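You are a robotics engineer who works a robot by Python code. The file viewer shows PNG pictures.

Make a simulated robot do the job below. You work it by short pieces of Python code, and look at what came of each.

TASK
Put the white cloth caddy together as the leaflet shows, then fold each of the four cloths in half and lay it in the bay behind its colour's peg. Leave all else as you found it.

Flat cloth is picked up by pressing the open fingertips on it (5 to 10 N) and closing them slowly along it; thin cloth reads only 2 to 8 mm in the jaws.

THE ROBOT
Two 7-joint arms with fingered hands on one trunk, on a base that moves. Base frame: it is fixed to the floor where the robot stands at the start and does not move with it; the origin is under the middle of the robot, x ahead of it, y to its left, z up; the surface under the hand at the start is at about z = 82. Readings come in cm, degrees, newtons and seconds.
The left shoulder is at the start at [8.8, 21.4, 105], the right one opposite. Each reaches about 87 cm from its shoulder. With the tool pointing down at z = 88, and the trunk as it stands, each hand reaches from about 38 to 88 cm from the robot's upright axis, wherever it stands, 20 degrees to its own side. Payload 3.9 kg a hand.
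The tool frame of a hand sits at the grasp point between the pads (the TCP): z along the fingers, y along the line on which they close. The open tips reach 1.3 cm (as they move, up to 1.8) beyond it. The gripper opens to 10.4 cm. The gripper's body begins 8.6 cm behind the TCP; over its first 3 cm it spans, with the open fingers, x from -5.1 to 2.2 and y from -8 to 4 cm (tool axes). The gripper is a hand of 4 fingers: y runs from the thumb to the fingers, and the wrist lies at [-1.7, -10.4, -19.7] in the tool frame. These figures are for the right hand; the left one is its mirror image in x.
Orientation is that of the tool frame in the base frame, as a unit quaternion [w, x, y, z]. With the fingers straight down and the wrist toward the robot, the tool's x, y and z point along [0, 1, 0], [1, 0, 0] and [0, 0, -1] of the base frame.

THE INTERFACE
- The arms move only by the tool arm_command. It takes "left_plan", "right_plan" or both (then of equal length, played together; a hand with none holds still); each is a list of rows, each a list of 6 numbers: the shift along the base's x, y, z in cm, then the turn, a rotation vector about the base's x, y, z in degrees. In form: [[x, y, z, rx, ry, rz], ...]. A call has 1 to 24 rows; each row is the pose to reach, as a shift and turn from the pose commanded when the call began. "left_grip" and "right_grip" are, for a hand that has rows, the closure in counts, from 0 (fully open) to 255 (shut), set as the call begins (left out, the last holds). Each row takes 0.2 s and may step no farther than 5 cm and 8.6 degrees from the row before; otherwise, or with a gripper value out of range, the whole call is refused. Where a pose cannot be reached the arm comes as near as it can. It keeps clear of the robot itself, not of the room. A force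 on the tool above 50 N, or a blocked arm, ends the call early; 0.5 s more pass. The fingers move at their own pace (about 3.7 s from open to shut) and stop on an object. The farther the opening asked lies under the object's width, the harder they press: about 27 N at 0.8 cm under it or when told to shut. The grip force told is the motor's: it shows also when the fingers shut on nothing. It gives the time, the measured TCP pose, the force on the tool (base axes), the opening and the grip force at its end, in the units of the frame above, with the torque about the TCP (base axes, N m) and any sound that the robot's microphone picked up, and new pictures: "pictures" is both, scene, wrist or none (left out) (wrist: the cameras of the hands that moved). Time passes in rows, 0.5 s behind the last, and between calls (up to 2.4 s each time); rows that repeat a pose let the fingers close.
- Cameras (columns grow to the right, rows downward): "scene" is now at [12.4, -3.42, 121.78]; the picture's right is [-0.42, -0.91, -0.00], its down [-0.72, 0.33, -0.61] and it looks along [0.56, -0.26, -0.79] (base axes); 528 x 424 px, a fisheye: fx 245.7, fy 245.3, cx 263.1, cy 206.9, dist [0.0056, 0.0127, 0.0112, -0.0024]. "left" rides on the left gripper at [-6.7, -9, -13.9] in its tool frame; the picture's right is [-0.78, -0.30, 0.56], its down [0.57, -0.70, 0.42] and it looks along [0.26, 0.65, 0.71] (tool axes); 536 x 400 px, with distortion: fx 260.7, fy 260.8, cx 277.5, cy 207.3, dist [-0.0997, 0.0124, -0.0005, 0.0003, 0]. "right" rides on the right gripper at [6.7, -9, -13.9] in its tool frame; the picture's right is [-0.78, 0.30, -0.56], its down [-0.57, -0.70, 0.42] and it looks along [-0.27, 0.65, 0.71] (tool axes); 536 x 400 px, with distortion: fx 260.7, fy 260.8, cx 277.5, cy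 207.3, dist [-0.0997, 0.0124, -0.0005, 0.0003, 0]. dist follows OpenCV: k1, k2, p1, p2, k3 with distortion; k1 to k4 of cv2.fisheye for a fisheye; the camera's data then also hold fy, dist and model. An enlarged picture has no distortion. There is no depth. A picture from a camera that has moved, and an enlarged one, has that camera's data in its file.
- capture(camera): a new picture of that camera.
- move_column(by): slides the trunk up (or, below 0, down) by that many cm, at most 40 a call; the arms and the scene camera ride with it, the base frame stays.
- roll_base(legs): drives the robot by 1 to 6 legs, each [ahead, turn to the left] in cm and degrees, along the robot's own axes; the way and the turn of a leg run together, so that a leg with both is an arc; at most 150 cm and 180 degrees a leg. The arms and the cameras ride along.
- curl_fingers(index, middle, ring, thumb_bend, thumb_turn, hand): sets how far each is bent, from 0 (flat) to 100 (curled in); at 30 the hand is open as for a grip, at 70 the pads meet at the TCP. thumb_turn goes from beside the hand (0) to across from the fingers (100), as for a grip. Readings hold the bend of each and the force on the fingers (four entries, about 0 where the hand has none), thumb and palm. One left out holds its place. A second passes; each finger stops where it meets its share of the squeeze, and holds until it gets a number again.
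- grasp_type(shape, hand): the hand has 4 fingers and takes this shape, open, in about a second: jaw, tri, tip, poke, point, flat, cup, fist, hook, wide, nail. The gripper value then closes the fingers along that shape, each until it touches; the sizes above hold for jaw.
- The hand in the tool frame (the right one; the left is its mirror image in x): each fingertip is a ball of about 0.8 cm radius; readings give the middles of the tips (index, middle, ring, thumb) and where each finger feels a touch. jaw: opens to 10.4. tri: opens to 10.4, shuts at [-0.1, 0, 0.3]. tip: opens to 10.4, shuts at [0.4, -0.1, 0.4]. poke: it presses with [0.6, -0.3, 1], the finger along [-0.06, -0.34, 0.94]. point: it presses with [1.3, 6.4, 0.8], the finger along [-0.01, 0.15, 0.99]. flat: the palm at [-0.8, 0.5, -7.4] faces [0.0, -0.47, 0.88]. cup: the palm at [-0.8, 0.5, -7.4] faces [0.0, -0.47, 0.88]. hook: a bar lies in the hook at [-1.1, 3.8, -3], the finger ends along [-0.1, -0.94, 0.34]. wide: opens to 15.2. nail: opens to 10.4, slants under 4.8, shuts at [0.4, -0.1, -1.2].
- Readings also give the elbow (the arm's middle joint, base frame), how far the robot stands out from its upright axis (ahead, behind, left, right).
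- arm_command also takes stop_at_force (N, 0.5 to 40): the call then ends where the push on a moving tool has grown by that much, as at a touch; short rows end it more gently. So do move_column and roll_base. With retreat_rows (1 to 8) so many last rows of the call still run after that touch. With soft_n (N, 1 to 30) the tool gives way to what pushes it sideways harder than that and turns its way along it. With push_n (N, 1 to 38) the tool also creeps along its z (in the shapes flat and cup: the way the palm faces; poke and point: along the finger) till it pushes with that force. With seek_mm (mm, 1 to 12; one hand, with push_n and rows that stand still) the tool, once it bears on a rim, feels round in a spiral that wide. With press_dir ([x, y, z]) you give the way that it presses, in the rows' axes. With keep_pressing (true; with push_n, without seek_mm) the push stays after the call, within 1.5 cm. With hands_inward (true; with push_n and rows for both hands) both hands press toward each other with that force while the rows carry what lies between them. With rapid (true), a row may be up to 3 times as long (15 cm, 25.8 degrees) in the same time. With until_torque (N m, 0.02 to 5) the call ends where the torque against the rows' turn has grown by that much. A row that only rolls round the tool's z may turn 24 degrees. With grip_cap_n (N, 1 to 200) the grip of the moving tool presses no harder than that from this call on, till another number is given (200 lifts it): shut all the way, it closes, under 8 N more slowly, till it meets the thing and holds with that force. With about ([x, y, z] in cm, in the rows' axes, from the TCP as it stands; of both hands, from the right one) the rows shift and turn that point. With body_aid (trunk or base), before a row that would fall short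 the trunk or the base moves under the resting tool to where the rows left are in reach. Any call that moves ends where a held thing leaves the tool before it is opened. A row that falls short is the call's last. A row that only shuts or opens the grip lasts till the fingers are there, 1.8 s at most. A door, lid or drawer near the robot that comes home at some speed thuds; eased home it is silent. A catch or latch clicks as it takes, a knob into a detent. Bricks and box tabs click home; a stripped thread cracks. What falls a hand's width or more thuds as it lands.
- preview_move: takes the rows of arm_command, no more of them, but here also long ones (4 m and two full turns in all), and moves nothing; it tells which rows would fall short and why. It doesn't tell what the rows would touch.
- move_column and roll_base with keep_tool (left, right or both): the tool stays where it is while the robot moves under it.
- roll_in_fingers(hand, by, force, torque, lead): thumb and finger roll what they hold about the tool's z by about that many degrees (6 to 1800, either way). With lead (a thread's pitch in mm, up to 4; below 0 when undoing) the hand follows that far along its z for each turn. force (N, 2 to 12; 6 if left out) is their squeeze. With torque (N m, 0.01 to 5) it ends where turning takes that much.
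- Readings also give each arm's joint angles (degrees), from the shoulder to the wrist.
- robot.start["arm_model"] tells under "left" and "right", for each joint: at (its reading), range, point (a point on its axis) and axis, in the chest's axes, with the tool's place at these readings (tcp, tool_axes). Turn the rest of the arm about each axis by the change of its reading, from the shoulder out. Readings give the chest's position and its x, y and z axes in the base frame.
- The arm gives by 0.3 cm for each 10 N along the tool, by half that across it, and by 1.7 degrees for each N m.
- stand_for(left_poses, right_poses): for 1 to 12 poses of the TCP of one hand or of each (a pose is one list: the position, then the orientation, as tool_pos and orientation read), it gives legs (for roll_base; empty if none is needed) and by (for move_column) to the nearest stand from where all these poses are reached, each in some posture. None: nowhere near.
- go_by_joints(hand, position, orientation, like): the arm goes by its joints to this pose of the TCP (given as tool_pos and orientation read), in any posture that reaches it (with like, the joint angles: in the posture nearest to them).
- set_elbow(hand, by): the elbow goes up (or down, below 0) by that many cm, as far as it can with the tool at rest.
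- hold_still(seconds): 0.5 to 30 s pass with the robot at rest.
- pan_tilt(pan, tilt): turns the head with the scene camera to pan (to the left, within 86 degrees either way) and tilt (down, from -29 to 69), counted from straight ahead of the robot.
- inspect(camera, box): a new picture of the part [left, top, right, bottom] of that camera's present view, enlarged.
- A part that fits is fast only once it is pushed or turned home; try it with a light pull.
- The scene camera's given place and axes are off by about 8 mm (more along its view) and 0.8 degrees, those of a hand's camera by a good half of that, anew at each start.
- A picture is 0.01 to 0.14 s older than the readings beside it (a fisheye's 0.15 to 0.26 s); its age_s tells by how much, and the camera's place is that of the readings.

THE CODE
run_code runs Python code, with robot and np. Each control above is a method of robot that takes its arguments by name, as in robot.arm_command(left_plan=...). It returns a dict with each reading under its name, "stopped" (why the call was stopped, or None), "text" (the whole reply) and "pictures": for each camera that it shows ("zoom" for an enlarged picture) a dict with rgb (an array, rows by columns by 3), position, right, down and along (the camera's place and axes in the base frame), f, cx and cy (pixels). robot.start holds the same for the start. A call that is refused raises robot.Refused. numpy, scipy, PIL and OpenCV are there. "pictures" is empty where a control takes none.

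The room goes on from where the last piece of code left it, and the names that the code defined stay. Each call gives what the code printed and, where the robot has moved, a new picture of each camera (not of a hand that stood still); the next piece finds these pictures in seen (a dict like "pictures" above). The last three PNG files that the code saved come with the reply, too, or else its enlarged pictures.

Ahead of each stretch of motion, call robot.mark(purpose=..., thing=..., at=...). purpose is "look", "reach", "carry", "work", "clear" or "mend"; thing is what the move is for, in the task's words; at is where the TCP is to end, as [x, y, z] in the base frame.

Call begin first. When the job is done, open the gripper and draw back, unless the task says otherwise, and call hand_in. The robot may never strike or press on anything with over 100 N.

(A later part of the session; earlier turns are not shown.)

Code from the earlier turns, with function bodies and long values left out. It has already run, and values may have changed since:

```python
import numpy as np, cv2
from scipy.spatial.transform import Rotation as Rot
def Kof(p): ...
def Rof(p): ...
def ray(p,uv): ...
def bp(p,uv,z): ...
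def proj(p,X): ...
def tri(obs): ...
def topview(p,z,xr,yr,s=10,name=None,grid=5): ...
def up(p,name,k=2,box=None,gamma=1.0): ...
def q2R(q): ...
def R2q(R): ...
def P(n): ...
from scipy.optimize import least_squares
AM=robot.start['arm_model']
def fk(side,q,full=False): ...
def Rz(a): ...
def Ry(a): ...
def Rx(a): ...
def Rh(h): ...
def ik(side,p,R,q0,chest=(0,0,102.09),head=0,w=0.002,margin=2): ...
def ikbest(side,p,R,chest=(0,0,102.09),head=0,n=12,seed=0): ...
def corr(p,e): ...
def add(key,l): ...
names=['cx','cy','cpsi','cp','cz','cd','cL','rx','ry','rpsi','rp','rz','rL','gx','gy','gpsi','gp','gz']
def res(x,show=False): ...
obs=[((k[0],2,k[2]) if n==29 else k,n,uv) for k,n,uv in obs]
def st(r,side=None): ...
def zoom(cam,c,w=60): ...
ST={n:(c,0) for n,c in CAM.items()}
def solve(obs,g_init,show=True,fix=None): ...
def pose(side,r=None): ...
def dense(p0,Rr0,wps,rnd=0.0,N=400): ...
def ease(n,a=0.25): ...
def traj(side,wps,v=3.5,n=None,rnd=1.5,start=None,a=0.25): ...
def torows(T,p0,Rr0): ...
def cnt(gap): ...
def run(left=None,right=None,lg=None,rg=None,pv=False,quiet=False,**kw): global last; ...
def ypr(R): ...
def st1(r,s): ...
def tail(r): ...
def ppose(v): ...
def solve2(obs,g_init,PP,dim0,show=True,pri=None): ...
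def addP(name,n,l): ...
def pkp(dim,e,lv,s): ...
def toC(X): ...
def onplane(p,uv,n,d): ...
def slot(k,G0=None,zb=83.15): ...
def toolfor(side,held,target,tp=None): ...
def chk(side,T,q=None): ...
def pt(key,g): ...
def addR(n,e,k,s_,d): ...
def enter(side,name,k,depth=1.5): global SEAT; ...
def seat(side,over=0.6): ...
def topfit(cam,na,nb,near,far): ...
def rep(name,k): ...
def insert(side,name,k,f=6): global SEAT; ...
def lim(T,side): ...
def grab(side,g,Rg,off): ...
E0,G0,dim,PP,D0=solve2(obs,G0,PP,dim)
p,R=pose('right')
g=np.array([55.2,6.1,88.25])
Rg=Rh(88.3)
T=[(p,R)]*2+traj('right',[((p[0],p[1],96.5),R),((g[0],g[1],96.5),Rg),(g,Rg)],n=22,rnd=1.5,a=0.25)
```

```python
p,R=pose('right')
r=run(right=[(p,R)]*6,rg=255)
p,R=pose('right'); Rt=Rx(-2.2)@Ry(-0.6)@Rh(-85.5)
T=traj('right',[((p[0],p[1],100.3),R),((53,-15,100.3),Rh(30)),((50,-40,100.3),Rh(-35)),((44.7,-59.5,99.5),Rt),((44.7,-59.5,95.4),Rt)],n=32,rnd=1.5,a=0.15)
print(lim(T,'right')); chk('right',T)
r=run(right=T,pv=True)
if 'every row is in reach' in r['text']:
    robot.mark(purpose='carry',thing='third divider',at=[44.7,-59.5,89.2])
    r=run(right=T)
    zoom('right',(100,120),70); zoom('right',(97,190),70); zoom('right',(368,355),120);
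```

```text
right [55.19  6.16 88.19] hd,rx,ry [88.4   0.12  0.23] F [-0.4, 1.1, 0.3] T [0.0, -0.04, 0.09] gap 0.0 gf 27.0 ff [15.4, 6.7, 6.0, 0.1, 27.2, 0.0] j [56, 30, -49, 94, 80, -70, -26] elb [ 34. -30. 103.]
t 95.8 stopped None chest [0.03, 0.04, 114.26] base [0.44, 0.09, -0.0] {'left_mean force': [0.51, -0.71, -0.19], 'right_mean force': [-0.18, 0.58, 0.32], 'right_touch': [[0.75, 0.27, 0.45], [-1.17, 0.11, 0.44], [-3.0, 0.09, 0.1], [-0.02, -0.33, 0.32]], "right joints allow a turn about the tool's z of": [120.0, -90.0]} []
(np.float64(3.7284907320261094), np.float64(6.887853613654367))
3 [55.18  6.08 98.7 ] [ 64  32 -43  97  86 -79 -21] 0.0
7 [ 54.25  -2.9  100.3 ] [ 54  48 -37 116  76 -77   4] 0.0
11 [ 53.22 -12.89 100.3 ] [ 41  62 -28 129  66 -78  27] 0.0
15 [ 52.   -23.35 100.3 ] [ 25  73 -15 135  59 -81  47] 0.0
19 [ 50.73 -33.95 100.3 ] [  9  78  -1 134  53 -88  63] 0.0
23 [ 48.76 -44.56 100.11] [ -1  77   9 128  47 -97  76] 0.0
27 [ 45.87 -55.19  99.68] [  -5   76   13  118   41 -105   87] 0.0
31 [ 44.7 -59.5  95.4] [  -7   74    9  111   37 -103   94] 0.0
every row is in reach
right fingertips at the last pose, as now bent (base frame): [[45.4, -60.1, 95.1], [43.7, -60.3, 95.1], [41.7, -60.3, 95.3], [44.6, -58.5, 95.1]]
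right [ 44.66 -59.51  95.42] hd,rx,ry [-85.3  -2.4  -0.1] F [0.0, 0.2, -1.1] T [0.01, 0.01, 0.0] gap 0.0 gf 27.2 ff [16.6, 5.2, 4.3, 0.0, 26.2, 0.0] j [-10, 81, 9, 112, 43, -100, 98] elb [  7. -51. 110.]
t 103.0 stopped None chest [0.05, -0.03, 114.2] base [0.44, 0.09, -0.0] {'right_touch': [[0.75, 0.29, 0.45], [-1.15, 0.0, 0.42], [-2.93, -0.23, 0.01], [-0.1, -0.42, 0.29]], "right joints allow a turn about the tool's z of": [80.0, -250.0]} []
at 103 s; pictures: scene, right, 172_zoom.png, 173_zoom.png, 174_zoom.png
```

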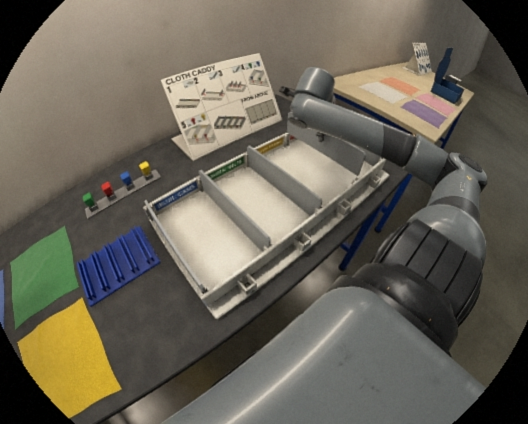

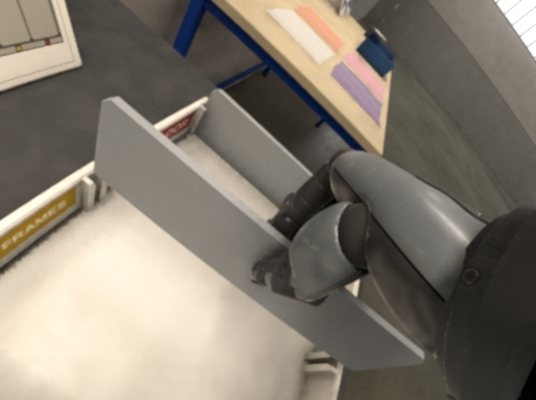

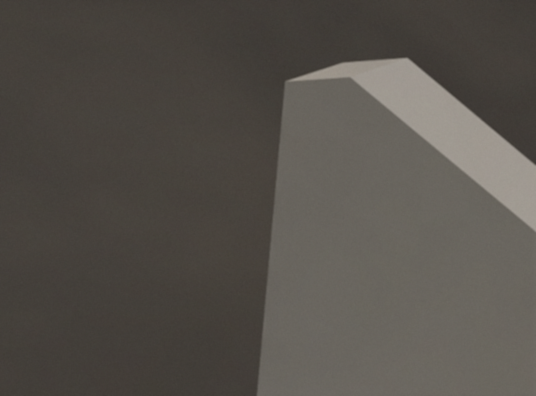

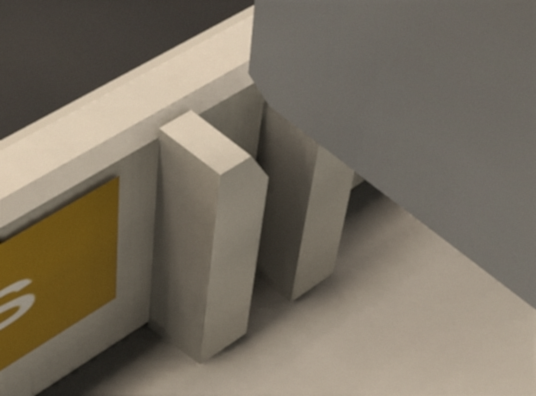

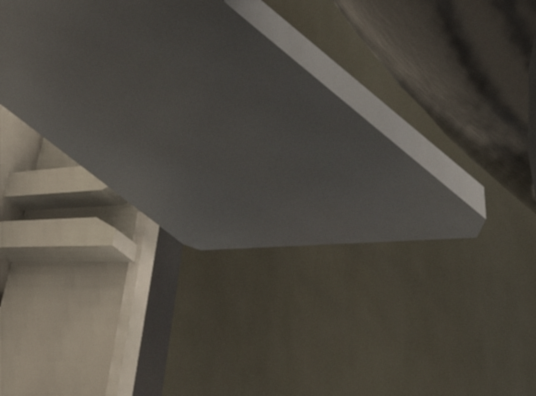

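```python
S=robot.capture(camera='scene')['pictures']['scene']
s1=slot(3,zb=90)[0]
zoom('scene',proj(S,s1+[-14,0,1])[0],45); zoom('scene',proj(S,s1+[14,0,1])[0],45); zoom('right',(331,362),62);
```

```text
at 103 s; pictures: 177_zoom.png, 178_zoom.png, 179_zoom.png
```

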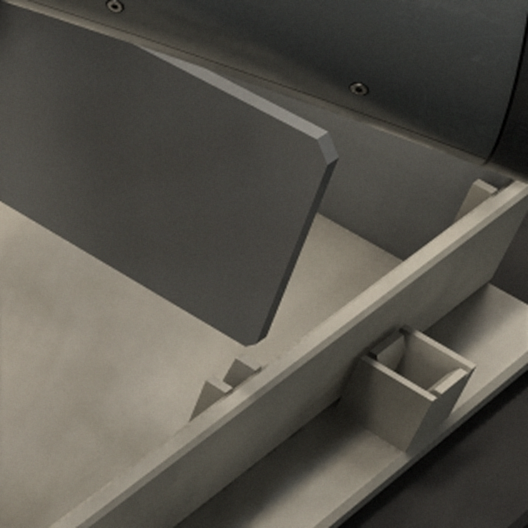

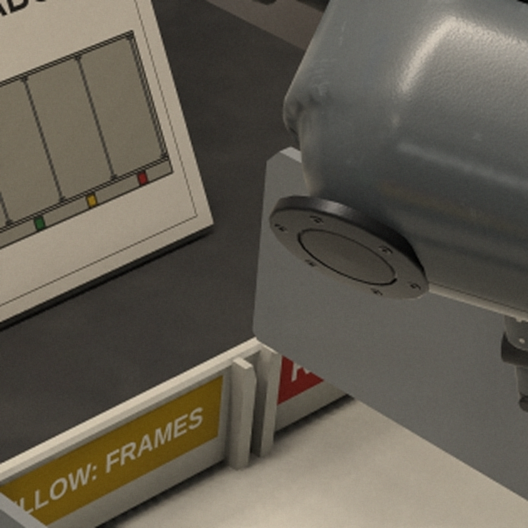

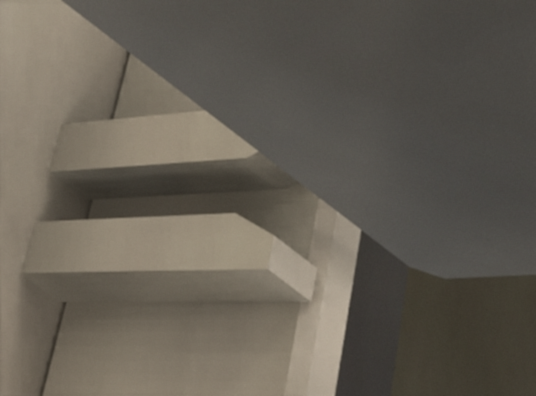

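```python
for n in (172,173,174,179): ST[n]=('right',4)
for n in (177,178): ST[n]=('scene',3)
addP('h5',172,[((1,3,1),(351,77)),((1,3,-1),(408,58)),((1,2,1),(285,81)),((1,2,-1),(343,62))])
addP('h5',173,[((1,1,1),(249,70)),((1,0,1),(268,104))])
addR(173,1,3,1,dict(to=(221,175),ti=(251,154),sh=(267,175),wo=(160,129),wi=(190,109),bo=(202,362),bi=(246,333))); addR(173,1,3,-1,dict(bi=(293,299),bo=(333,272)))
addP('h5',174,[((-1,3,1),(486,219)),((-1,3,-1),(484,187)),((-1,2,1),(477,237))])
addP('h5',179,[((-1,1,1),(446,278)),((-1,0,1),(408,266))])
addR(179,-1,3,1,dict(to=(268,269),ti=(273,237),sh=(236,213),wo=(311,302),wi=(316,269),bo=(24,272),bi=(36,222))); addR(179,-1,3,-1,dict(bi=(52,171),bo=(63,124),sh=(246,158)))
addP('h5',177,[((-1,3,1),(317,139)),((-1,3,-1),(327,132)),((-1,2,1),(328,165)),((-1,2,-1),(338,158)),((-1,1,1),(256,344)),((-1,1,-1),(266,337))])
add(('f',3,1),[(177,(218,385))]); add(('f',3,-1),[(177,(249,364))]); add(('f',4,1),[(177,(487,186))]); add(('b',3,1),[(178,(242,363))])
addP('h5',178,[((1,3,1),(281,151)),((1,2,1),(268,161)),((1,1,1),(252,333)),((1,0,1),(258,343))])
PP['h5']=np.array([45,-59.5,89.3,0,0,-1.])
E0,G0,dim,PP,D0=solve2(obs,G0,PP,dim); rep('h5',3)
```

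```text
('b', 1, 1) 11 [-0.03  0.1 ]
('b', 1, -1) 11 [0.   0.08]
('b', 1, -1) 18 [ 0.03 -0.11]
('f', 0, -1) 12 [ 0.07 -0.09]
('peg', 2) 33 [0.15 0.29]
('b', 3, -1) 113 [-0.08  0.02]
('P', 'h3', 1, 2, 1) 131 [-0.08 -0.02]
('P', 'h3', 1, 1, 1) 135 [0.08 0.13]
('b', 2, -1) 158 [ 0.08 -0.  ]
('P', 'h4', 1, 3, -1) 158 [0.09 0.03]
('f', 3, 1) 177 [ 0.12 -0.01]
{'scene': array([-0.25, -0.16,  0.33,  0.27,  0.35, -0.49]), 'left': array([ 0.25,  0.09,  0.03,  0.02, -0.31,  0.03]), 'right': array([ 0.1 ,  0.19, -0.41,  0.51, -0.06, -0.37])}
{('left', 0): array([ 0.43, -0.02, -0.15,  0.25, -0.14, -0.2 ]), ('left', 1): array([-0.07,  0.1 ,  0.18, -0.13, -0.05,  0.15]), ('left', 3): array([-0.22,  0.  , -0.08, -0.13,  0.07,  0.15]), ('left', 5): array([ 0.02, -0.02,  0.05,  0.02, -0.09, -0.08]), ('right', 0): array([-0.  ,  0.22, -0.1 , -0.02,  0.49,  0.26]), ('right', 2): array([-0.  , -0.03,  0.03,  0.12, -0.28, -0.32]), ('right', 3): array([ 0.09, -0.03,  0.09,  0.3 , -0.21, -0.  ]), ('right', 4): array([-0.02, -0.04, -0.15, -0.05, -0.05, -0.19]), ('scene', 0): array([-0.04, -0.03, -0.08, -0.06,  0.12, -0.19]), ('scene', 1): array([ 0.02, -0.  ,  0.03, -0.06,  0.02,  0.14]), ('scene', 2): array([-0.01,  0.  , -0.01,  0.06, -0.06,  0.07]), ('scene', 3): array([ 0.03,  0.03,  0.05,  0.06, -0.07, -0.04])}
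[('cx', 46.04, 0.07), ('cy', -8.86, 0.07), ('cpsi', -1.26, 0.09), ('cp', 16.88, 0.03), ('cz', 87.95, 0.2), ('cd', 0.85, 0.0), ('cL', 14.3, 0.03), ('rx', 55.24, 0.11), ('ry', 15.69, 0.1), ('rpsi', -1.5, 0.11), ('rp', 4.55, 0.02), ('rz', 90.1, 0.21), ('rL', 14.06, 0.04), ('gx', 79.04, 0.18), ('gy', 5.81, 0.13), ('gpsi', -0.87, 0.38), ('gp', 6.95, 0.03), ('gz', 87.89, 0.21)]
dim [29.09  8.03  0.59  0.61] [0.05 0.02 0.01 0.01]
rack5 [54.67 -2.4  82.36  0.33 -0.22 -1.51] [0.08 0.09 0.21 0.15 0.13 0.11]
h1 [45.92 -8.67 89.41  1.24 -0.17  3.26] [0.07 0.08 0.21 0.12 0.17 0.11]
h2 [ 44.96 -75.81  88.98   1.74   0.94  -2.06] [0.12 0.13 0.21 0.21 0.09 0.13]
h3 [ 45.89 -25.74  89.3    0.92  -1.42  -0.46] [0.08 0.08 0.21 0.18 0.08 0.11]
h4 [ 45.42 -43.11  89.09  -1.34  -0.01  -3.16] [0.09 0.09 0.2  0.15 0.07 0.1 ]
h5 [ 44.66 -59.19  89.31   0.98   1.73  -1.82] [0.1  0.11 0.2  0.17 0.07 0.11]
held [ 44.66 -59.19  89.31   0.98   1.73  -1.82] slot [ 44.93 -59.49  87.95] -1.2578390469095424
at 103 s; pictures: none, as the robot has not moved
```

```python
r=insert('right','h5',3,f=6)
zoom('right',(95,160),80); zoom('right',(350,365),80); zoom('left',(355,75),130)
```

```text
above [ 44.75 -59.71  94.61] [-84.8   -3.43  -1.83] seat [ 44.75 -59.71  89.16]
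right [ 44.77 -59.75  89.11] hd,rx,ry [-84.78  -3.23  -2.21] F [-0.3, -0.3, 0.8] T [0.01, -0.02, 0.02] gap 0.0 gf 26.7 ff [17.4, 5.0, 5.2, 0.0, 27.0, 0.0] j [-12, 77, 2, 111, 35, -92, 102] elb [  6. -51. 107.]
t 107.1 stopped stopped in row 17 (right hand): the force on the tool changed by as much as was asked; the commanded pose now lies on the row's line, as far along as the tool got chest [0.01, -0.01, 114.2] base [0.44, 0.09, -0.0] {'right_touch': [[0.78, 0.3, 0.51], [-1.09, 0.0, 0.29], [-2.86, -0.25, 0.02], [-0.12, -0.39, 0.31]], "right joints allow a turn about the tool's z of": [80.0, -250.0], 'stopped in row 17 (right hand)': "the force on the tool changed by as much as was asked; the commanded pose now lies on the row's line, as far along as the tool got"} []
at 107 s; pictures: scene, right, 181_zoom.png, 182_zoom.png, 183_zoom.png
```

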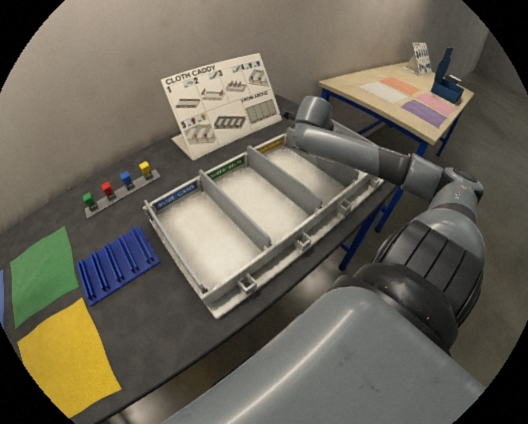

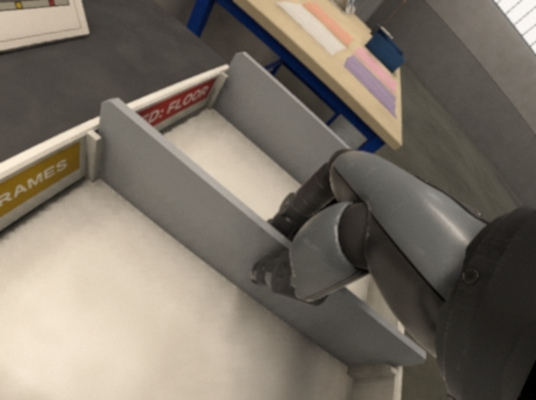

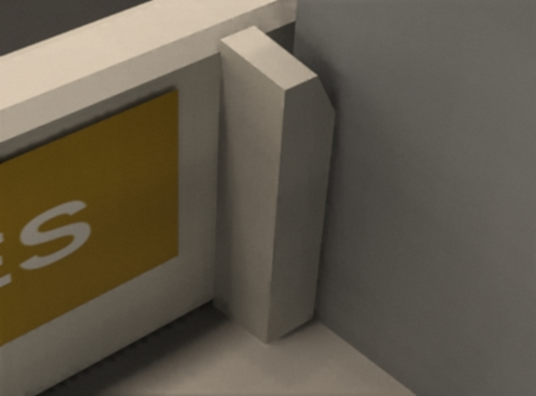

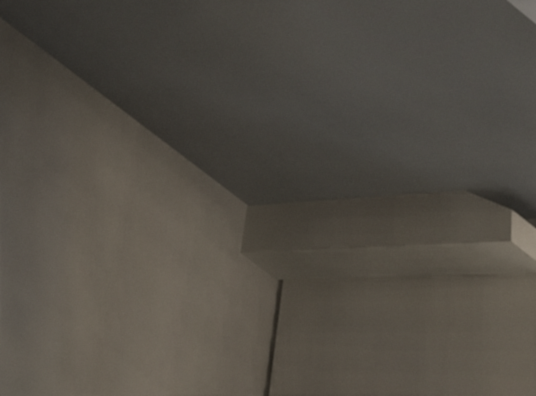

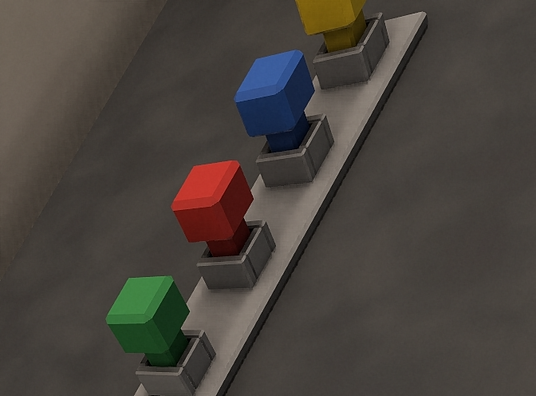

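```python
G=dict(zip(names,G0))
def toC(X): return (np.atleast_2d(X)-[G['cx'],G['cy'],0])@Rz(G['cpsi'])
def fromC(X): return np.array([G['cx'],G['cy'],0])+Rz(G['cpsi'])@np.array(X,float)
def cam(n): return corr(P(n),E0[ST[n][0]]+D0.get(ST[n],np.zeros(6)))
ZF=G['cz']-4.9; nx=Rz(G['cpsi'])[:,0]; ny=Rz(G['cpsi'])[:,1]
c=cam(157); b=bp(c,(453,461),ZF); print('bot',toC(b)); t=onplane(c,[(471,413)],ny,b@ny); print('top',toC(t))
print(toC(bp(c,[(471,413),(525,372),(399,362),(453,321)],t[0,2])))
c=cam(177); b=bp(c,(408,450),ZF); print('bot',toC(b)); t=onplane(c,[(433,399)],ny,b@ny); print('top',toC(t))
print(toC(bp(c,[(433,399),(476,366),(364,357),(405,324)],t[0,2])))
c=cam(67); b=bp(c,(415,172),ZF); print('bot',toC(b)); t=onplane(c,[(391,104)],ny,b@ny); print('top',toC(t))
print(toC(bp(c,[(391,104),(386,99),(338,70),(344,74),(346,86),(372,102),(354,78),(379,94)],t[0,2])))
print('wall outer top',toC(bp(c,[(400,221),(200,63)],G['cz'])))
ST[183]=('left',6); c=cam(183)
print('green top',bp(c,[(132,279),(166,278),(147,314),(111,315)],G['gz']),'red',bp(c,[(202,163),(233,162),(213,200),(176,202)],G['gz']))
zoom('left',(327,105),45); zoom('scene',(247,285),40); zoom('scene',(127,181),40)
```

```text
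bot [[-18.65 -40.88  83.05]]
top [[-18.56 -40.88  85.45]]
[[-18.56 -40.88  85.45]
 [-18.63 -43.67  85.45]
 [-15.71 -40.85  85.45]
 [-15.72 -43.7   85.45]]
bot [[-18.63 -57.71  83.05]]
top [[-18.55 -57.71  85.56]]
[[-18.55 -57.71  85.56]
 [-18.6  -60.46  85.56]
 [-15.72 -57.74  85.56]
 [-15.67 -60.49  85.56]]
bot [[-18.71 -23.95  83.05]]
top [[-18.71 -23.95  85.47]]
[[-18.71 -23.95  85.47]
 [-18.75 -24.29  85.47]
 [-18.72 -26.96  85.47]
 [-18.71 -26.59  85.47]
 [-18.47 -26.05  85.47]
 [-18.48 -24.61  85.47]
 [-18.77 -26.11  85.47]
 [-18.76 -24.69  85.47]]
wall outer top [[-15.39 -16.65  87.95]
 [-15.6  -28.12  87.95]]
green top [[80.14  4.86 87.89]
 [78.08  4.99 87.89]
 [78.06  7.12 87.89]
 [80.23  7.06 87.89]] red [[79.71 -2.38 87.89]
 [77.8  -2.06 87.89]
 [77.77  0.3  87.89]
 [80.01  0.06 87.89]]
at 107 s; pictures: 185_zoom.png, 186_zoom.png, 187_zoom.png
```

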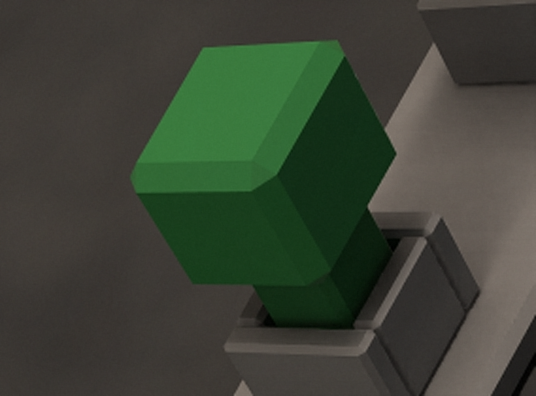

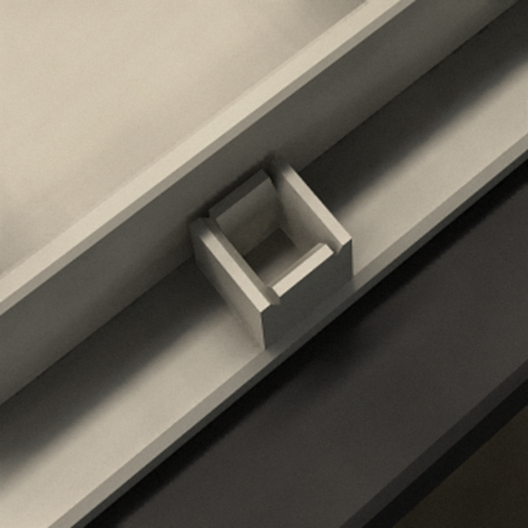

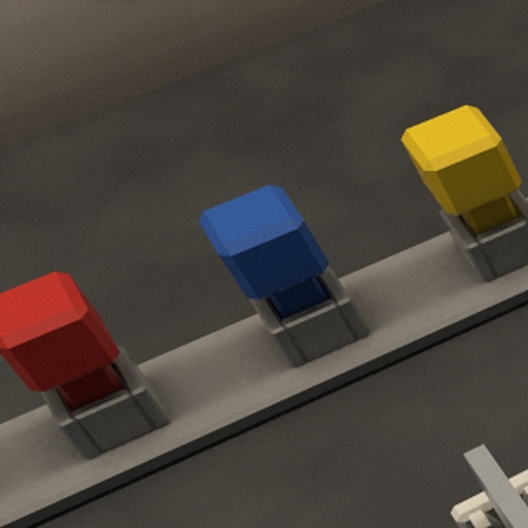

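```python
ST[185]=('left',6); ST[186]=ST[187]=('scene',3)
c=cam(185); tp=bp(c,[(204,48),(320,41),(252,162),(137,162)],G['gz']); print(tp, tp.mean(0))
cx_=tp.mean(0); ex=np.array([1.,0,0]); ey=np.array([0,1.,0])
print('left face',onplane(c,[(137,193),(251,191),(193,283),(307,286)],ey,cx_[1]+1.2)-cx_)
print('stem',onplane(c,[(253,287),(277,326),(325,285),(350,326)],ey,cx_[1]+0.7)-cx_)
print('holder',onplane(c,[(226,351),(360,356)],ey,cx_[1]+1.3)-cx_)
c=cam(186); b=bp(c,(266,348),ZF); print('bot',toC(b)); t=onplane(c,[(259,310)],ny,b@ny); print('top',toC(t))
print(toC(bp(c,[(259,310),(351,239),(190,226),(284,162),(269,304),(342,247),(279,297),(333,253),(272,289),(322,243),(210,208),(264,169)],t[0,2])))
for dz in (0.5,0.7): print(dz,toC(bp(c,[(226,233),(274,195)],t[0,2]-dz)))
print('floor',toC(bp(c,[(280,226),(243,257),(301,256)],ZF)))
```

```text
[[80.38  4.77 87.89]
 [78.17  4.84 87.89]
 [78.23  7.11 87.89]
 [80.48  6.98 87.89]] [79.31  5.93 87.89]
left face [[ 1.37  1.2  -0.5 ]
 [-0.78  1.2  -0.57]
 [ 1.39  1.2  -2.54]
 [-0.78  1.2  -2.65]]
stem [[ 0.82  0.7  -3.23]
 [ 0.82  0.7  -4.15]
 [-0.59  0.7  -3.21]
 [-0.61  0.7  -4.16]]
holder [[ 1.47  1.3  -4.04]
 [-1.11  1.3  -4.16]]
bot [[-18.66  -7.06  83.05]]
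top [[-18.55  -7.06  85.42]]
[[-18.55  -7.06  85.42]
 [-18.62  -9.96  85.42]
 [-15.71  -7.04  85.42]
 [-15.89  -9.94  85.42]
 [-18.59  -7.34  85.42]
 [-18.63  -9.65  85.42]
 [-18.61  -7.64  85.42]
 [-18.61  -9.38  85.42]
 [-18.34  -7.63  85.42]
 [-18.22  -9.33  85.42]
 [-15.65  -7.71  85.42]
 [-15.71  -9.42  85.42]]
0.5 [[-16.26  -7.73  84.92]
 [-16.25  -9.3   84.92]]
0.7 [[-16.18  -7.77  84.72]
 [-16.17  -9.35  84.72]]
floor [[-16.34  -9.34  83.05]
 [-16.38  -8.07  83.05]
 [-17.35  -9.26  83.05]]
at 107 s; pictures: none, as the robot has not moved
```

```python
SO=[fromC([-17.15,-8.47-16.88*k,87.3]) for k in range(4)]; print(np.array(SO))
PEG={n:pt(('peg',i),G0)-[0,0,1.0] for i,n in enumerate(['green','red','blue','yellow'])}; print(PEG)
def Rt_(h,tau): return Rh(h)@Ry(tau)
def iknorm(side,p,R,ch,head=0):
    rg=np.array(AM[side]['range'],float); lo=rg[:,0].copy(); hi=rg[:,1].copy(); hi[5]=-8; lo[4]=-30; hi[2]=60
    C=Rz(head); pl=C.T@(np.array(p,float)-ch); Rl=C.T@R; mid=(lo+hi)/2; half=(hi-lo)/2; best=None
    def f(q):
        a,b=fk(side,q); return np.r_[a-pl,20*Rot.from_matrix(b@Rl.T).as_rotvec(),0.15*((q-mid)/half)**3]
    for q0 in ([60,40,-50,90,80,-65,0],[10,80,0,110,50,-80,80],[10,80,0,110,120,-80,-80]):
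        s=least_squares(f,q0,bounds=(lo,hi),max_nfev=40); e=np.linalg.norm(s.fun[:6])
        mg=np.min(np.minimum(s.x-rg[:,0],rg[:,1]-s.x))
        if e<0.15 and (best is None or mg>best[0]): best=(mg,s.x)
    return best
ch=np.array([0,0,114.2])
def row(side,p,h):
    o=[iknorm(side,p,Rt_(h,t),ch) for t in (-30,-15,0,15,30)]
    return [None if a is None else round(a[0]) for a in o], None if o[2] is None else np.round(o[2][1]).astype(int).tolist()
for side in ('left','right'):
    for n,p in PEG.items():
        for h in (0,-90 if side=='left' else 90): print(side,n,h,*row(side,p,h))
    for k in range(4):
        for h in (-90,90):
            if side=='left' and (h==90 or k>1): continue
            print(side,'so',k,h,*row(side,SO[k],h))
```

```text
[[ 28.71 -16.95  87.3 ]
 [ 28.34 -33.83  87.3 ]
 [ 27.97 -50.7   87.3 ]
 [ 27.6  -67.58  87.3 ]]
{'green': array([79.04,  5.81, 86.89]), 'red': array([78.94, -1.14, 86.89]), 'blue': array([78.83, -8.09, 86.89]), 'yellow': array([ 78.73, -15.04,  86.89])}
left green 0 [52, 52, 46, 36, None] [77, 23, -77, 50, 56, -53, 53]
left green -90 [None, None, None, None, 43] None
left red 0 [45, 42, 32, None, None] [85, 10, -90, 34, 69, -49, 55]
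left red -90 [None, None, None, None, 34] None
left blue 0 [35, None, None, None, None] None
left blue -90 [None, None, None, None, None] None
left yellow 0 [None, None, None, None, None] None
left yellow -90 [None, None, None, None, None] None
left so 0 -90 [29, 21, 16, 13, 12] [40, 17, -67, 128, 43, -79, 10]
left so 1 -90 [22, 24, 23, 21, 17] [92, 0, -89, 97, 64, -42, 36]
right green 0 [None, None, None, 31, 38] None
right green 90 [None, None, None, None, None] None
right red 0 [None, None, 38, 46, 48] [82, 15, -84, 41, 62, -52, 55]
right red 90 [39, None, None, None, None] None
right blue 0 [22, 42, 50, 54, 56] [75, 27, -74, 54, 54, -54, 53]
right blue 90 [46, None, None, None, None] None
right yellow 0 [44, 52, 57, 58, 57] [69, 34, -66, 59, 51, -55, 46]
right yellow 90 [47, None, None, None, None] None
right so 0 -90 [8, 2, None, None, None] None
right so 0 90 [None, None, None, None, 9] None
right so 1 -90 [None, None, None, None, None] None
right so 1 90 [None, 0, 6, 15, 25] [-36, 56, 34, 138, 106, -93, -68]
right so 2 -90 [10, 0, None, None, None] None
right so 2 90 [21, 18, 20, 22, 18] [79, 127, -108, 108, 142, -75, -113]
right so 3 -90 [30, 22, 14, 8, 21] [46, 133, -97, 123, 52, -47, 120]
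right so 3 90 [19, 16, 14, 7, None] [-9, 96, -11, 56, 135, -101, -129]
at 107 s; pictures: none, as the robot has not moved
```

```python
def pv(side,wps,tag=''):
    rows=[]; p0,R0_=pose(side)
    r=robot.preview_move(**{side+'_plan':torows([(np.array(p,float),R) for p,R in wps],p0,R0_)})
    print(tag,r['text'].split('\n')[0][:330]); return r
U=np.array([0,0,1.])
def pegpath(side,name,k,hp,hs,tau,pre=[]):
    Rp=Rt_(hp-1,tau); Rs=Rt_(hs-1.3,tau); mid=(PEG[name]*0.5+SO[k]*0.5)*[1,1,0]+[0,0,99]
    return pre+[(PEG[name]+8*U,Rp),(PEG[name],Rp),(PEG[name]+8*U,Rp),(mid,Rt_((hp+hs)/2,tau)),(SO[k]+10*U,Rs),(SO[k]+4*U,Rs),(SO[k],Rs)]
pR=pose('right'); preR=[(pR[0]+10*U,pR[1]),((60,-40,100),Rh(-40))]
for tau in (-30,-20,-10,0): pv('left',pegpath('left','green',1,0,-90,tau),'L green %d'%tau)
for tau in (-35,-28): pv('left',pegpath('left','blue',0,0,-90,tau),'L blue %d'%tau)
for tau in (-15,0,15,30): pv('right',pegpath('right','yellow',2,0,90,tau,preR),'R yel %d'%tau)
for hs in (90,-90):
  for tau in (-5,10,30): pv('right',pegpath('right','red',3,0,hs,tau,preR),'R red %d %d'%(hs,tau))
for tau in (15,30): pv('right',pegpath('right','blue',0,0,90,tau,preR),'R blue %d'%tau)
```

```text
L green -30 every row is in reach
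L green -20 every row is in reach
L green -10 every row is in reach
L green 0 every row is in reach
L blue -35 every row is in reach
L blue -28 every row is in reach
R yel -15 every row is in reach
R yel 0 every row is in reach
R yel 15 every row is in reach
R yel 30 every row is in reach
R red 90 -5 every row is in reach
R red 90 10 every row is in reach
R red 90 30 right hand would fall short: row 7, 8, 9 (row 7: joint 3, 5, 6 at its end (1 is at the shoulder); short by 6.3 cm and 6.0 degrees; no clear posture reaches the last pose from here; it does with the base 20.0 cm ahead and 0.0 to the left; it does with the tool turned by [-9.0, -10.0, 5.0] degrees about the base axes; with body_ai
R red -90 -5 every row is in reach
R red -90 10 every row is in reach
R red -90 30 every row is in reach
R blue 15 every row is in reach
R blue 30 every row is in reach
at 107 s; pictures: scene
```

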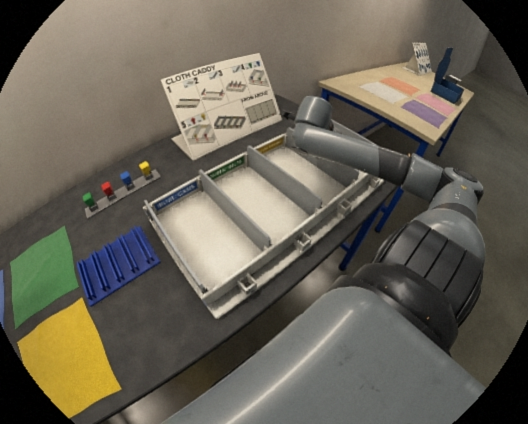

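```python
robot.mark(purpose='reach',thing='green peg',at=[79.0,5.8,86.9])
r=robot.grasp_type(shape='tip',hand='left'); last=r; st1(r,'left'); print(r['left_fingertips'],r['left_bend'])
```

```text
left [ 61.    34.03 101.99] hd,rx,ry [-35.38  -0.31   0.1 ] F [0.2, -0.3, -0.2] T [0.03, 0.02, 0.0] gap 9.24 gf 0.2 ff [0.0, 0.0, 0.0, 0.0, 0.0, 0.0] j [40, 79, -23, 100, 93, -69, -8] elb [ 20.  49. 113.]
[[-1.18, 5.85, 0.3], [1.05, -0.41, -4.38], [2.97, -0.91, -5.01], [-0.02, -5.95, 0.17]] [32.0, 92.0, 93.0, 34.0, 98.0]
at 108 s; pictures: scene, left
```

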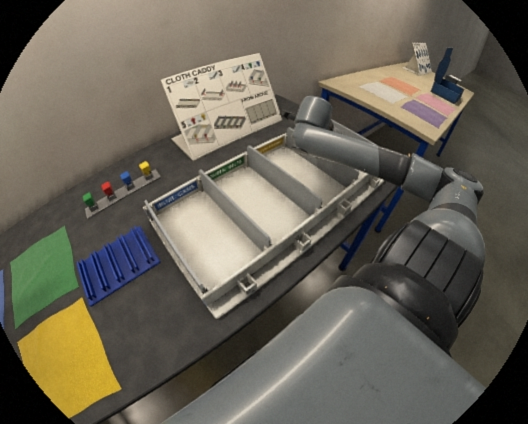

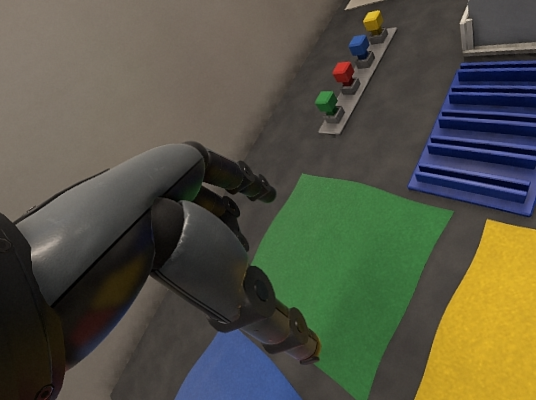

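```python
for tau in (-22,-17,-12): pv('left',pegpath('left','blue',0,0,-90,tau),'L blue %d'%tau)
for tau in (0,8): pv('right',pegpath('right','blue',0,0,90,tau,preR),'R blue %d'%tau)
PIN={'left':np.array([-0.4,-0.1,0.4]),'right':np.array([0.4,-0.1,0.4])}
Rg=Rt_(-1,-5); gtop=pt(('peg',0),G0); hov=gtop+[0,0,1.8]-Rg@PIN['left']
TL=traj('left',[(hov+[-1,1,6],Rg),(hov,Rg)],n=15,rnd=2.5)
p,R=pose('right')
TR=[(p,R)]*2+traj('right',[((p[0],p[1],98),R),((56,-48,101),Rh(-40))],n=13,rnd=2.5)
print(lim(TL,'left'),lim(TR,'right'))
r=run(left=TL,right=TR,lg=cnt(4.6),rg=cnt(3.0)); print(r['left_fingertips'])
L=robot.capture(camera='left')['pictures']['left']
zoom('left',proj(L,gtop)[0],120); zoom('scene',proj(S,gtop+[0,0,1])[0],45)
```

```text
L blue -22 every row is in reach
L blue -17 every row is in reach
L blue -12 left hand would fall short: row 2 (row 2: the arm is stretched; short by 2.9 cm and 0.0 degrees; another posture of the arm reaches the last pose; with body_aid the robot looks for a place from which the rows are in reach)
R blue 0 right hand would fall short: row 7, 8, 9 (row 7: joint 4 at its end (1 is at the shoulder); short by 12.5 cm and 22.0 degrees; another posture of the arm reaches the last pose; with body_aid the robot looks for a place from which the rows are in reach)
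R blue 8 right hand would fall short: row 7, 8 (row 7: joint 4, 5 at its end (1 is at the shoulder); short by 2.3 cm and 4.0 degrees; another posture of the arm reaches the last pose; with body_aid the robot looks for a place from which the rows are in reach)
(np.float64(2.988014359592364), np.float64(3.2037989161540303)) (np.float64(2.8486568641504677), np.float64(5.3862973226914415))
left [79.19  6.22 90.05] hd,rx,ry [-1.22 -5.02  0.22] F [0.4, -0.3, -0.3] T [0.02, 0.05, 0.0] gap 4.59 gf 0.1 ff [0.0, 0.0, 0.1, 0.0, 0.0, 0.0] j [71, 22, -56, 52, 47, -59, 45] elb [ 37.  24. 108.]
right [ 56.   -47.92 100.97] hd,rx,ry [-39.84   0.     0.  ] F [-0.3, 0.1, 0.3] T [0.0, -0.01, 0.0] gap 2.97 gf 0.1 ff [0.0, 0.0, 0.1, 0.0, 0.0, 0.1] j [16, 83, -8, 111, 53, -84, 66] elb [ 14. -51. 112.]
t 113.9 stopped None chest [-0.02, -0.01, 114.31] base [0.44, 0.09, -0.0] {"left joints allow a turn about the tool's z of": [40.0, -40.0], "right joints allow a turn about the tool's z of": [140.0, -140.0]} []
[[-0.84, 3.03, 0.41], [1.11, -0.36, -4.63], [2.98, -0.7, -5.35], [0.0, -3.18, 0.28]]
at 114 s; pictures: scene, right, left, 216_zoom.png, 217_zoom.png
```

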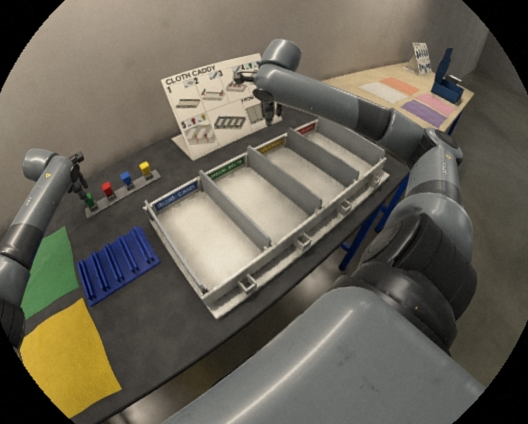

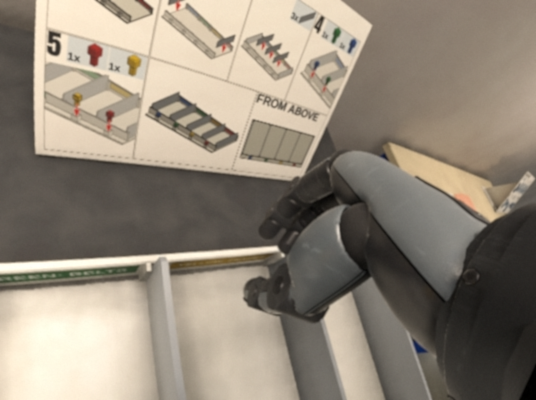

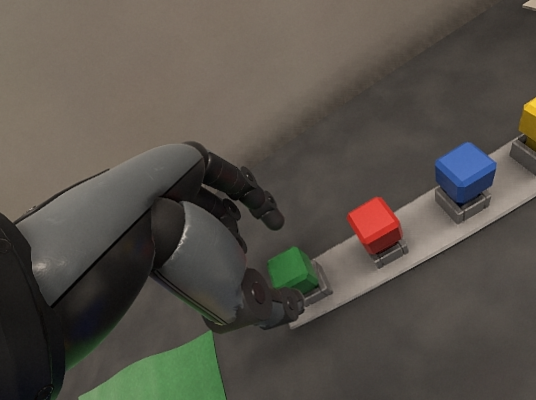

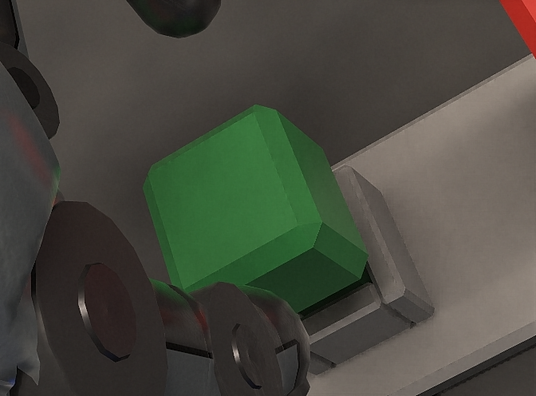

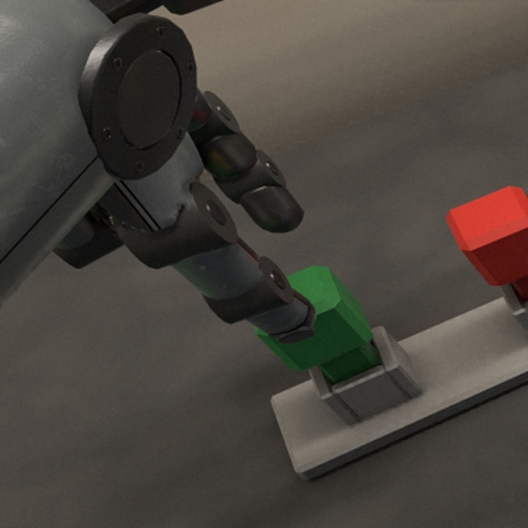

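```python
zoom('left',(376,225),90); zoom('left',(465,175),90);
```

```text
at 114 s; pictures: 219_zoom.png, 220_zoom.png
```

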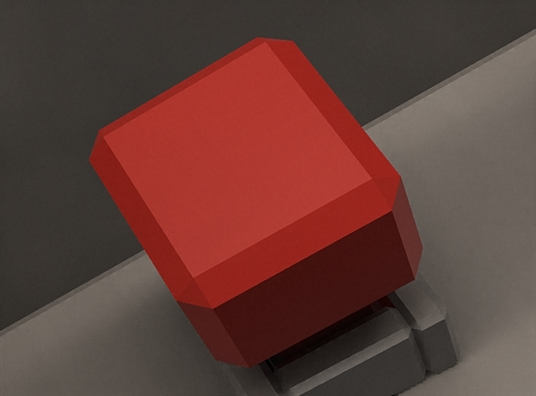

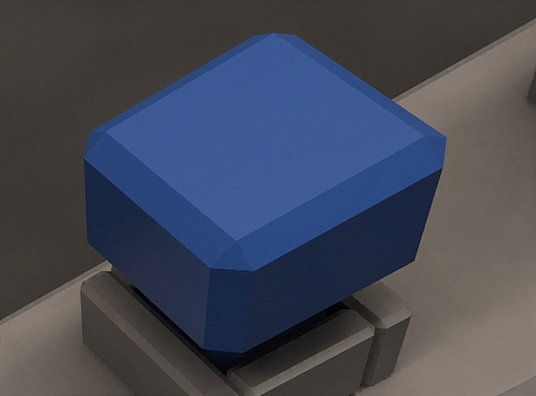

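```python
cg,cr,cb=[corr(P(n),E0['left']) for n in (216,219,220)]
for z in (87.6,87.9,88.2):
    g=bp(cg,[(255,111),(154,170),(321,222)],z); rr=bp(cr,[(263,41),(103,138),(195,278),(372,178)],z); b=bp(cb,[(274,34),(103,132),(235,239),(423,135)],z)
    gc=(g[1]+g[2])/2
    print(z,gc,rr.mean(0),b.mean(0),np.linalg.norm(gc-b.mean(0)))
    if z==87.9: print(g-gc,rr-rr.mean(0),b-b.mean(0))
z=87.9; b=bp(cb,[(274,34),(103,132),(235,239),(423,135)],z).mean(0)
for a in (1.3,1.35): print(onplane(cb,[(254,270),(443,166),(245,353),(414,260)],np.array([1.,0,0]),b[0]-a)-b)
```

```text
87.6 [79.42  6.34 87.6 ] [79.24 -0.71 87.6 ] [79.  -8.  87.6] 14.352432003286237
87.9 [79.25  6.24 87.9 ] [79.08 -0.69 87.9 ] [78.84 -7.85 87.9 ] 14.096201419498257
[[ 1.17 -0.95  0.  ]
 [ 1.26  1.21  0.  ]
 [-1.26 -1.21  0.  ]] [[ 1.12 -1.16  0.  ]
 [ 1.16  1.11  0.  ]
 [-1.11  1.15  0.  ]
 [-1.17 -1.1   0.  ]] [[ 1.07 -1.16  0.  ]
 [ 1.18  1.11  0.  ]
 [-1.08  1.15  0.  ]
 [-1.16 -1.1   0.  ]]
88.2 [79.09  6.14 88.2 ] [78.91 -0.66 88.2 ] [78.68 -7.69 88.2 ] 13.839970835710286
[[-1.3   1.06 -0.54]
 [-1.3  -1.34 -0.72]
 [-1.3   1.04 -2.69]
 [-1.3  -1.32 -2.82]]
[[-1.35  1.11 -0.43]
 [-1.35 -1.27 -0.61]
 [-1.35  1.09 -2.56]
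 [-1.35 -1.25 -2.69]]
at 114 s; pictures: none, as the robot has not moved
```

```python
PIN={'left':np.array([-0.39,-0.07,0.35]),'right':np.array([0.39,-0.07,0.35])}
def Rpeg(side,h,tau):  # pinch line along heading h, tilted about that line
    sk=10.3 if side=='left' else -10.3
    return Rh(h)@Ry(tau)@Rz(-sk)
Rg=Rpeg('left',-1,-5); print(Rg@np.array([-0.78,4.3,0.11]))
g=np.array([79.15,6.17,87.15])-Rg@PIN['left']; print(g)
robot.mark(purpose='reach',thing='green peg',at=[float(v) for v in g])
r=run(left=traj('left',[(g+[0,0,2],Rg),(g,Rg)],n=6,rnd=0.3),stop_at_force=5)
if not r['stopped']:
    r=run(left=[pose('left')]*6,lg=255,grip_cap_n=14); print(r['left_fingertips'])
zoom('left',(275,260),130);
```

```text
[ 4.37 -0.08 -0.11]
[79.16  6.6  87.46]
left [79.18  6.62 87.42] hd,rx,ry [ 9.54 -4.74  0.26] F [0.4, -0.4, -0.4] T [0.05, 0.02, 0.02] gap 4.59 gf 0.1 ff [0.0, 0.1, 0.0, 0.0, 0.0, 0.0] j [70, 19, -58, 48, 41, -61, 57] elb [ 37.  23. 107.]
t 115.9 stopped None chest [0.03, -0.0, 114.31] base [0.44, 0.09, -0.0] {"left joints allow a turn about the tool's z of": [50.0, -20.0]} []
left [79.19  6.62 87.46] hd,rx,ry [ 9.54 -4.81  0.17] F [0.5, -0.4, -0.4] T [0.04, 0.03, 0.02] gap 2.28 gf 14.0 ff [12.5, 0.0, 0.0, 0.1, 12.6, 0.0] j [70, 19, -58, 48, 41, -61, 57] elb [ 37.  23. 107.]
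t 118.4 stopped None chest [0.02, -0.0, 114.31] base [0.44, 0.09, -0.0] {'left_mean force': [0.35, -0.62, -0.33], 'left_touch': [[-0.77, 1.18, 0.3], None, None, [-0.15, -1.53, 0.34]], 'right_mean force': [-0.06, 0.13, 0.02], "left joints allow a turn about the tool's z of": [50.0, -20.0]} []
[[-0.74, 1.69, 0.39], [1.12, -0.24, -5.69], [3.04, -0.67, -6.27], [0.17, -2.08, 0.31]]
at 118 s; pictures: scene, left, 223_zoom.png
```

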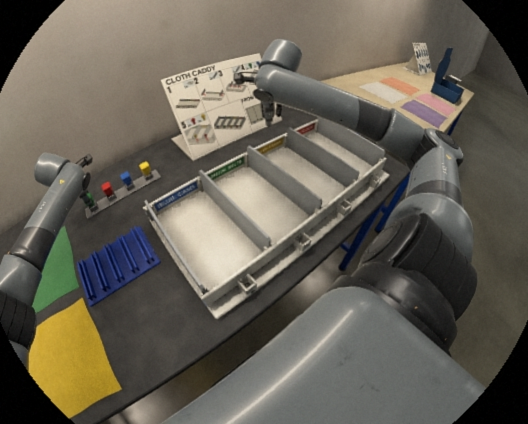

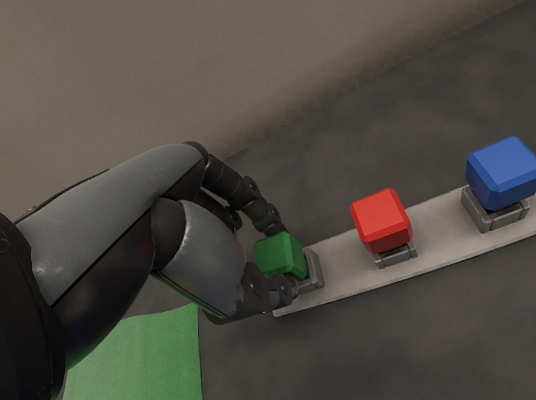

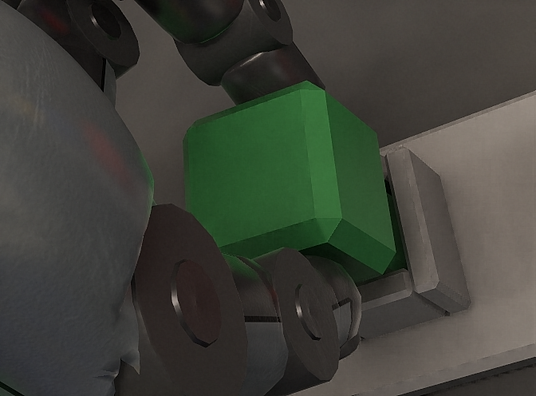

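```python
def pegto(side,held,k,ztop,dyaw):
    tgt=(SO[k]*[1,1,0]+[0,0,ztop],Rz(G['cpsi']+dyaw)); return toolfor(side,held,tgt)
held=(np.array([79.15,6.17,88.1]),Rz(-1.5)); p,R=pose('left')
H=pegto('left',held,1,92.3,-90); print(H[0],ypr(H[1]))
T=traj('left',[(p+[0,0,7],R),((58,-12,99),Rpeg('left',-45,-5)),(H[0]*[1,1,0]+[0,0,98.5],H[1]),H],n=24,rnd=1.8,a=0.2)
print(lim(T,'left')); print(np.array([t[0] for t in T[:5]]),np.array([t[0] for t in T[-7:]]))
r=run(left=T,pv=True)
if 'every row is in reach' in r['text']:
    robot.mark(purpose='carry',thing='green peg',at=[float(v) for v in H[0]-[0,0,3.9]])
    r=run(left=T)
    S=robot.capture(camera='scene')['pictures']['scene']
    zoom('left',(295,265),130); zoom('scene',proj(S,SO[1]+[0,0,0.5])[0],50)
```

```text
[ 28.79 -33.86  91.66] [-80.22   0.15   4.81]
(np.float64(3.7042909405037014), np.float64(5.7405076264357096))
[[79.19  6.62 88.78]
 [79.18  6.61 90.85]
 [78.88  6.35 93.38]
 [77.06  4.74 94.87]
 [74.34  2.36 95.5 ]] [[ 37.09 -27.65  98.64]
 [ 34.12 -29.87  98.59]
 [ 31.19 -32.07  98.5 ]
 [ 29.16 -33.59  97.44]
 [ 28.8  -33.85  95.03]
 [ 28.79 -33.86  92.97]
 [ 28.79 -33.86  91.66]]
every row is in reach
left fingertips at the last pose, as now bent (base frame): [[28.2, -35.7, 91.3], [30.3, -33.4, 97.2], [32.1, -32.8, 97.7], [28.5, -31.8, 91.3]]
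left [ 28.71 -33.89  91.62] hd,rx,ry [-80.15  -0.19   4.82] F [0.3, -0.5, -0.4] T [0.05, 0.03, -0.03] gap 2.31 gf 13.8 ff [12.9, 0.1, 0.1, 0.1, 12.9, 0.0] j [79, -2, -76, 98, 58, -60, 38] elb [ 35.  12. 108.]
t 123.6 stopped None chest [0.02, -0.03, 114.18] base [0.44, 0.09, -0.0] {'left_touch': [[-0.69, 1.2, 0.51], None, None, [-0.27, -1.55, 0.39]], "left joints allow a turn about the tool's z of": [60.0, -50.0]} []
at 124 s; pictures: scene, left, 228_zoom.png, 229_zoom.png
```

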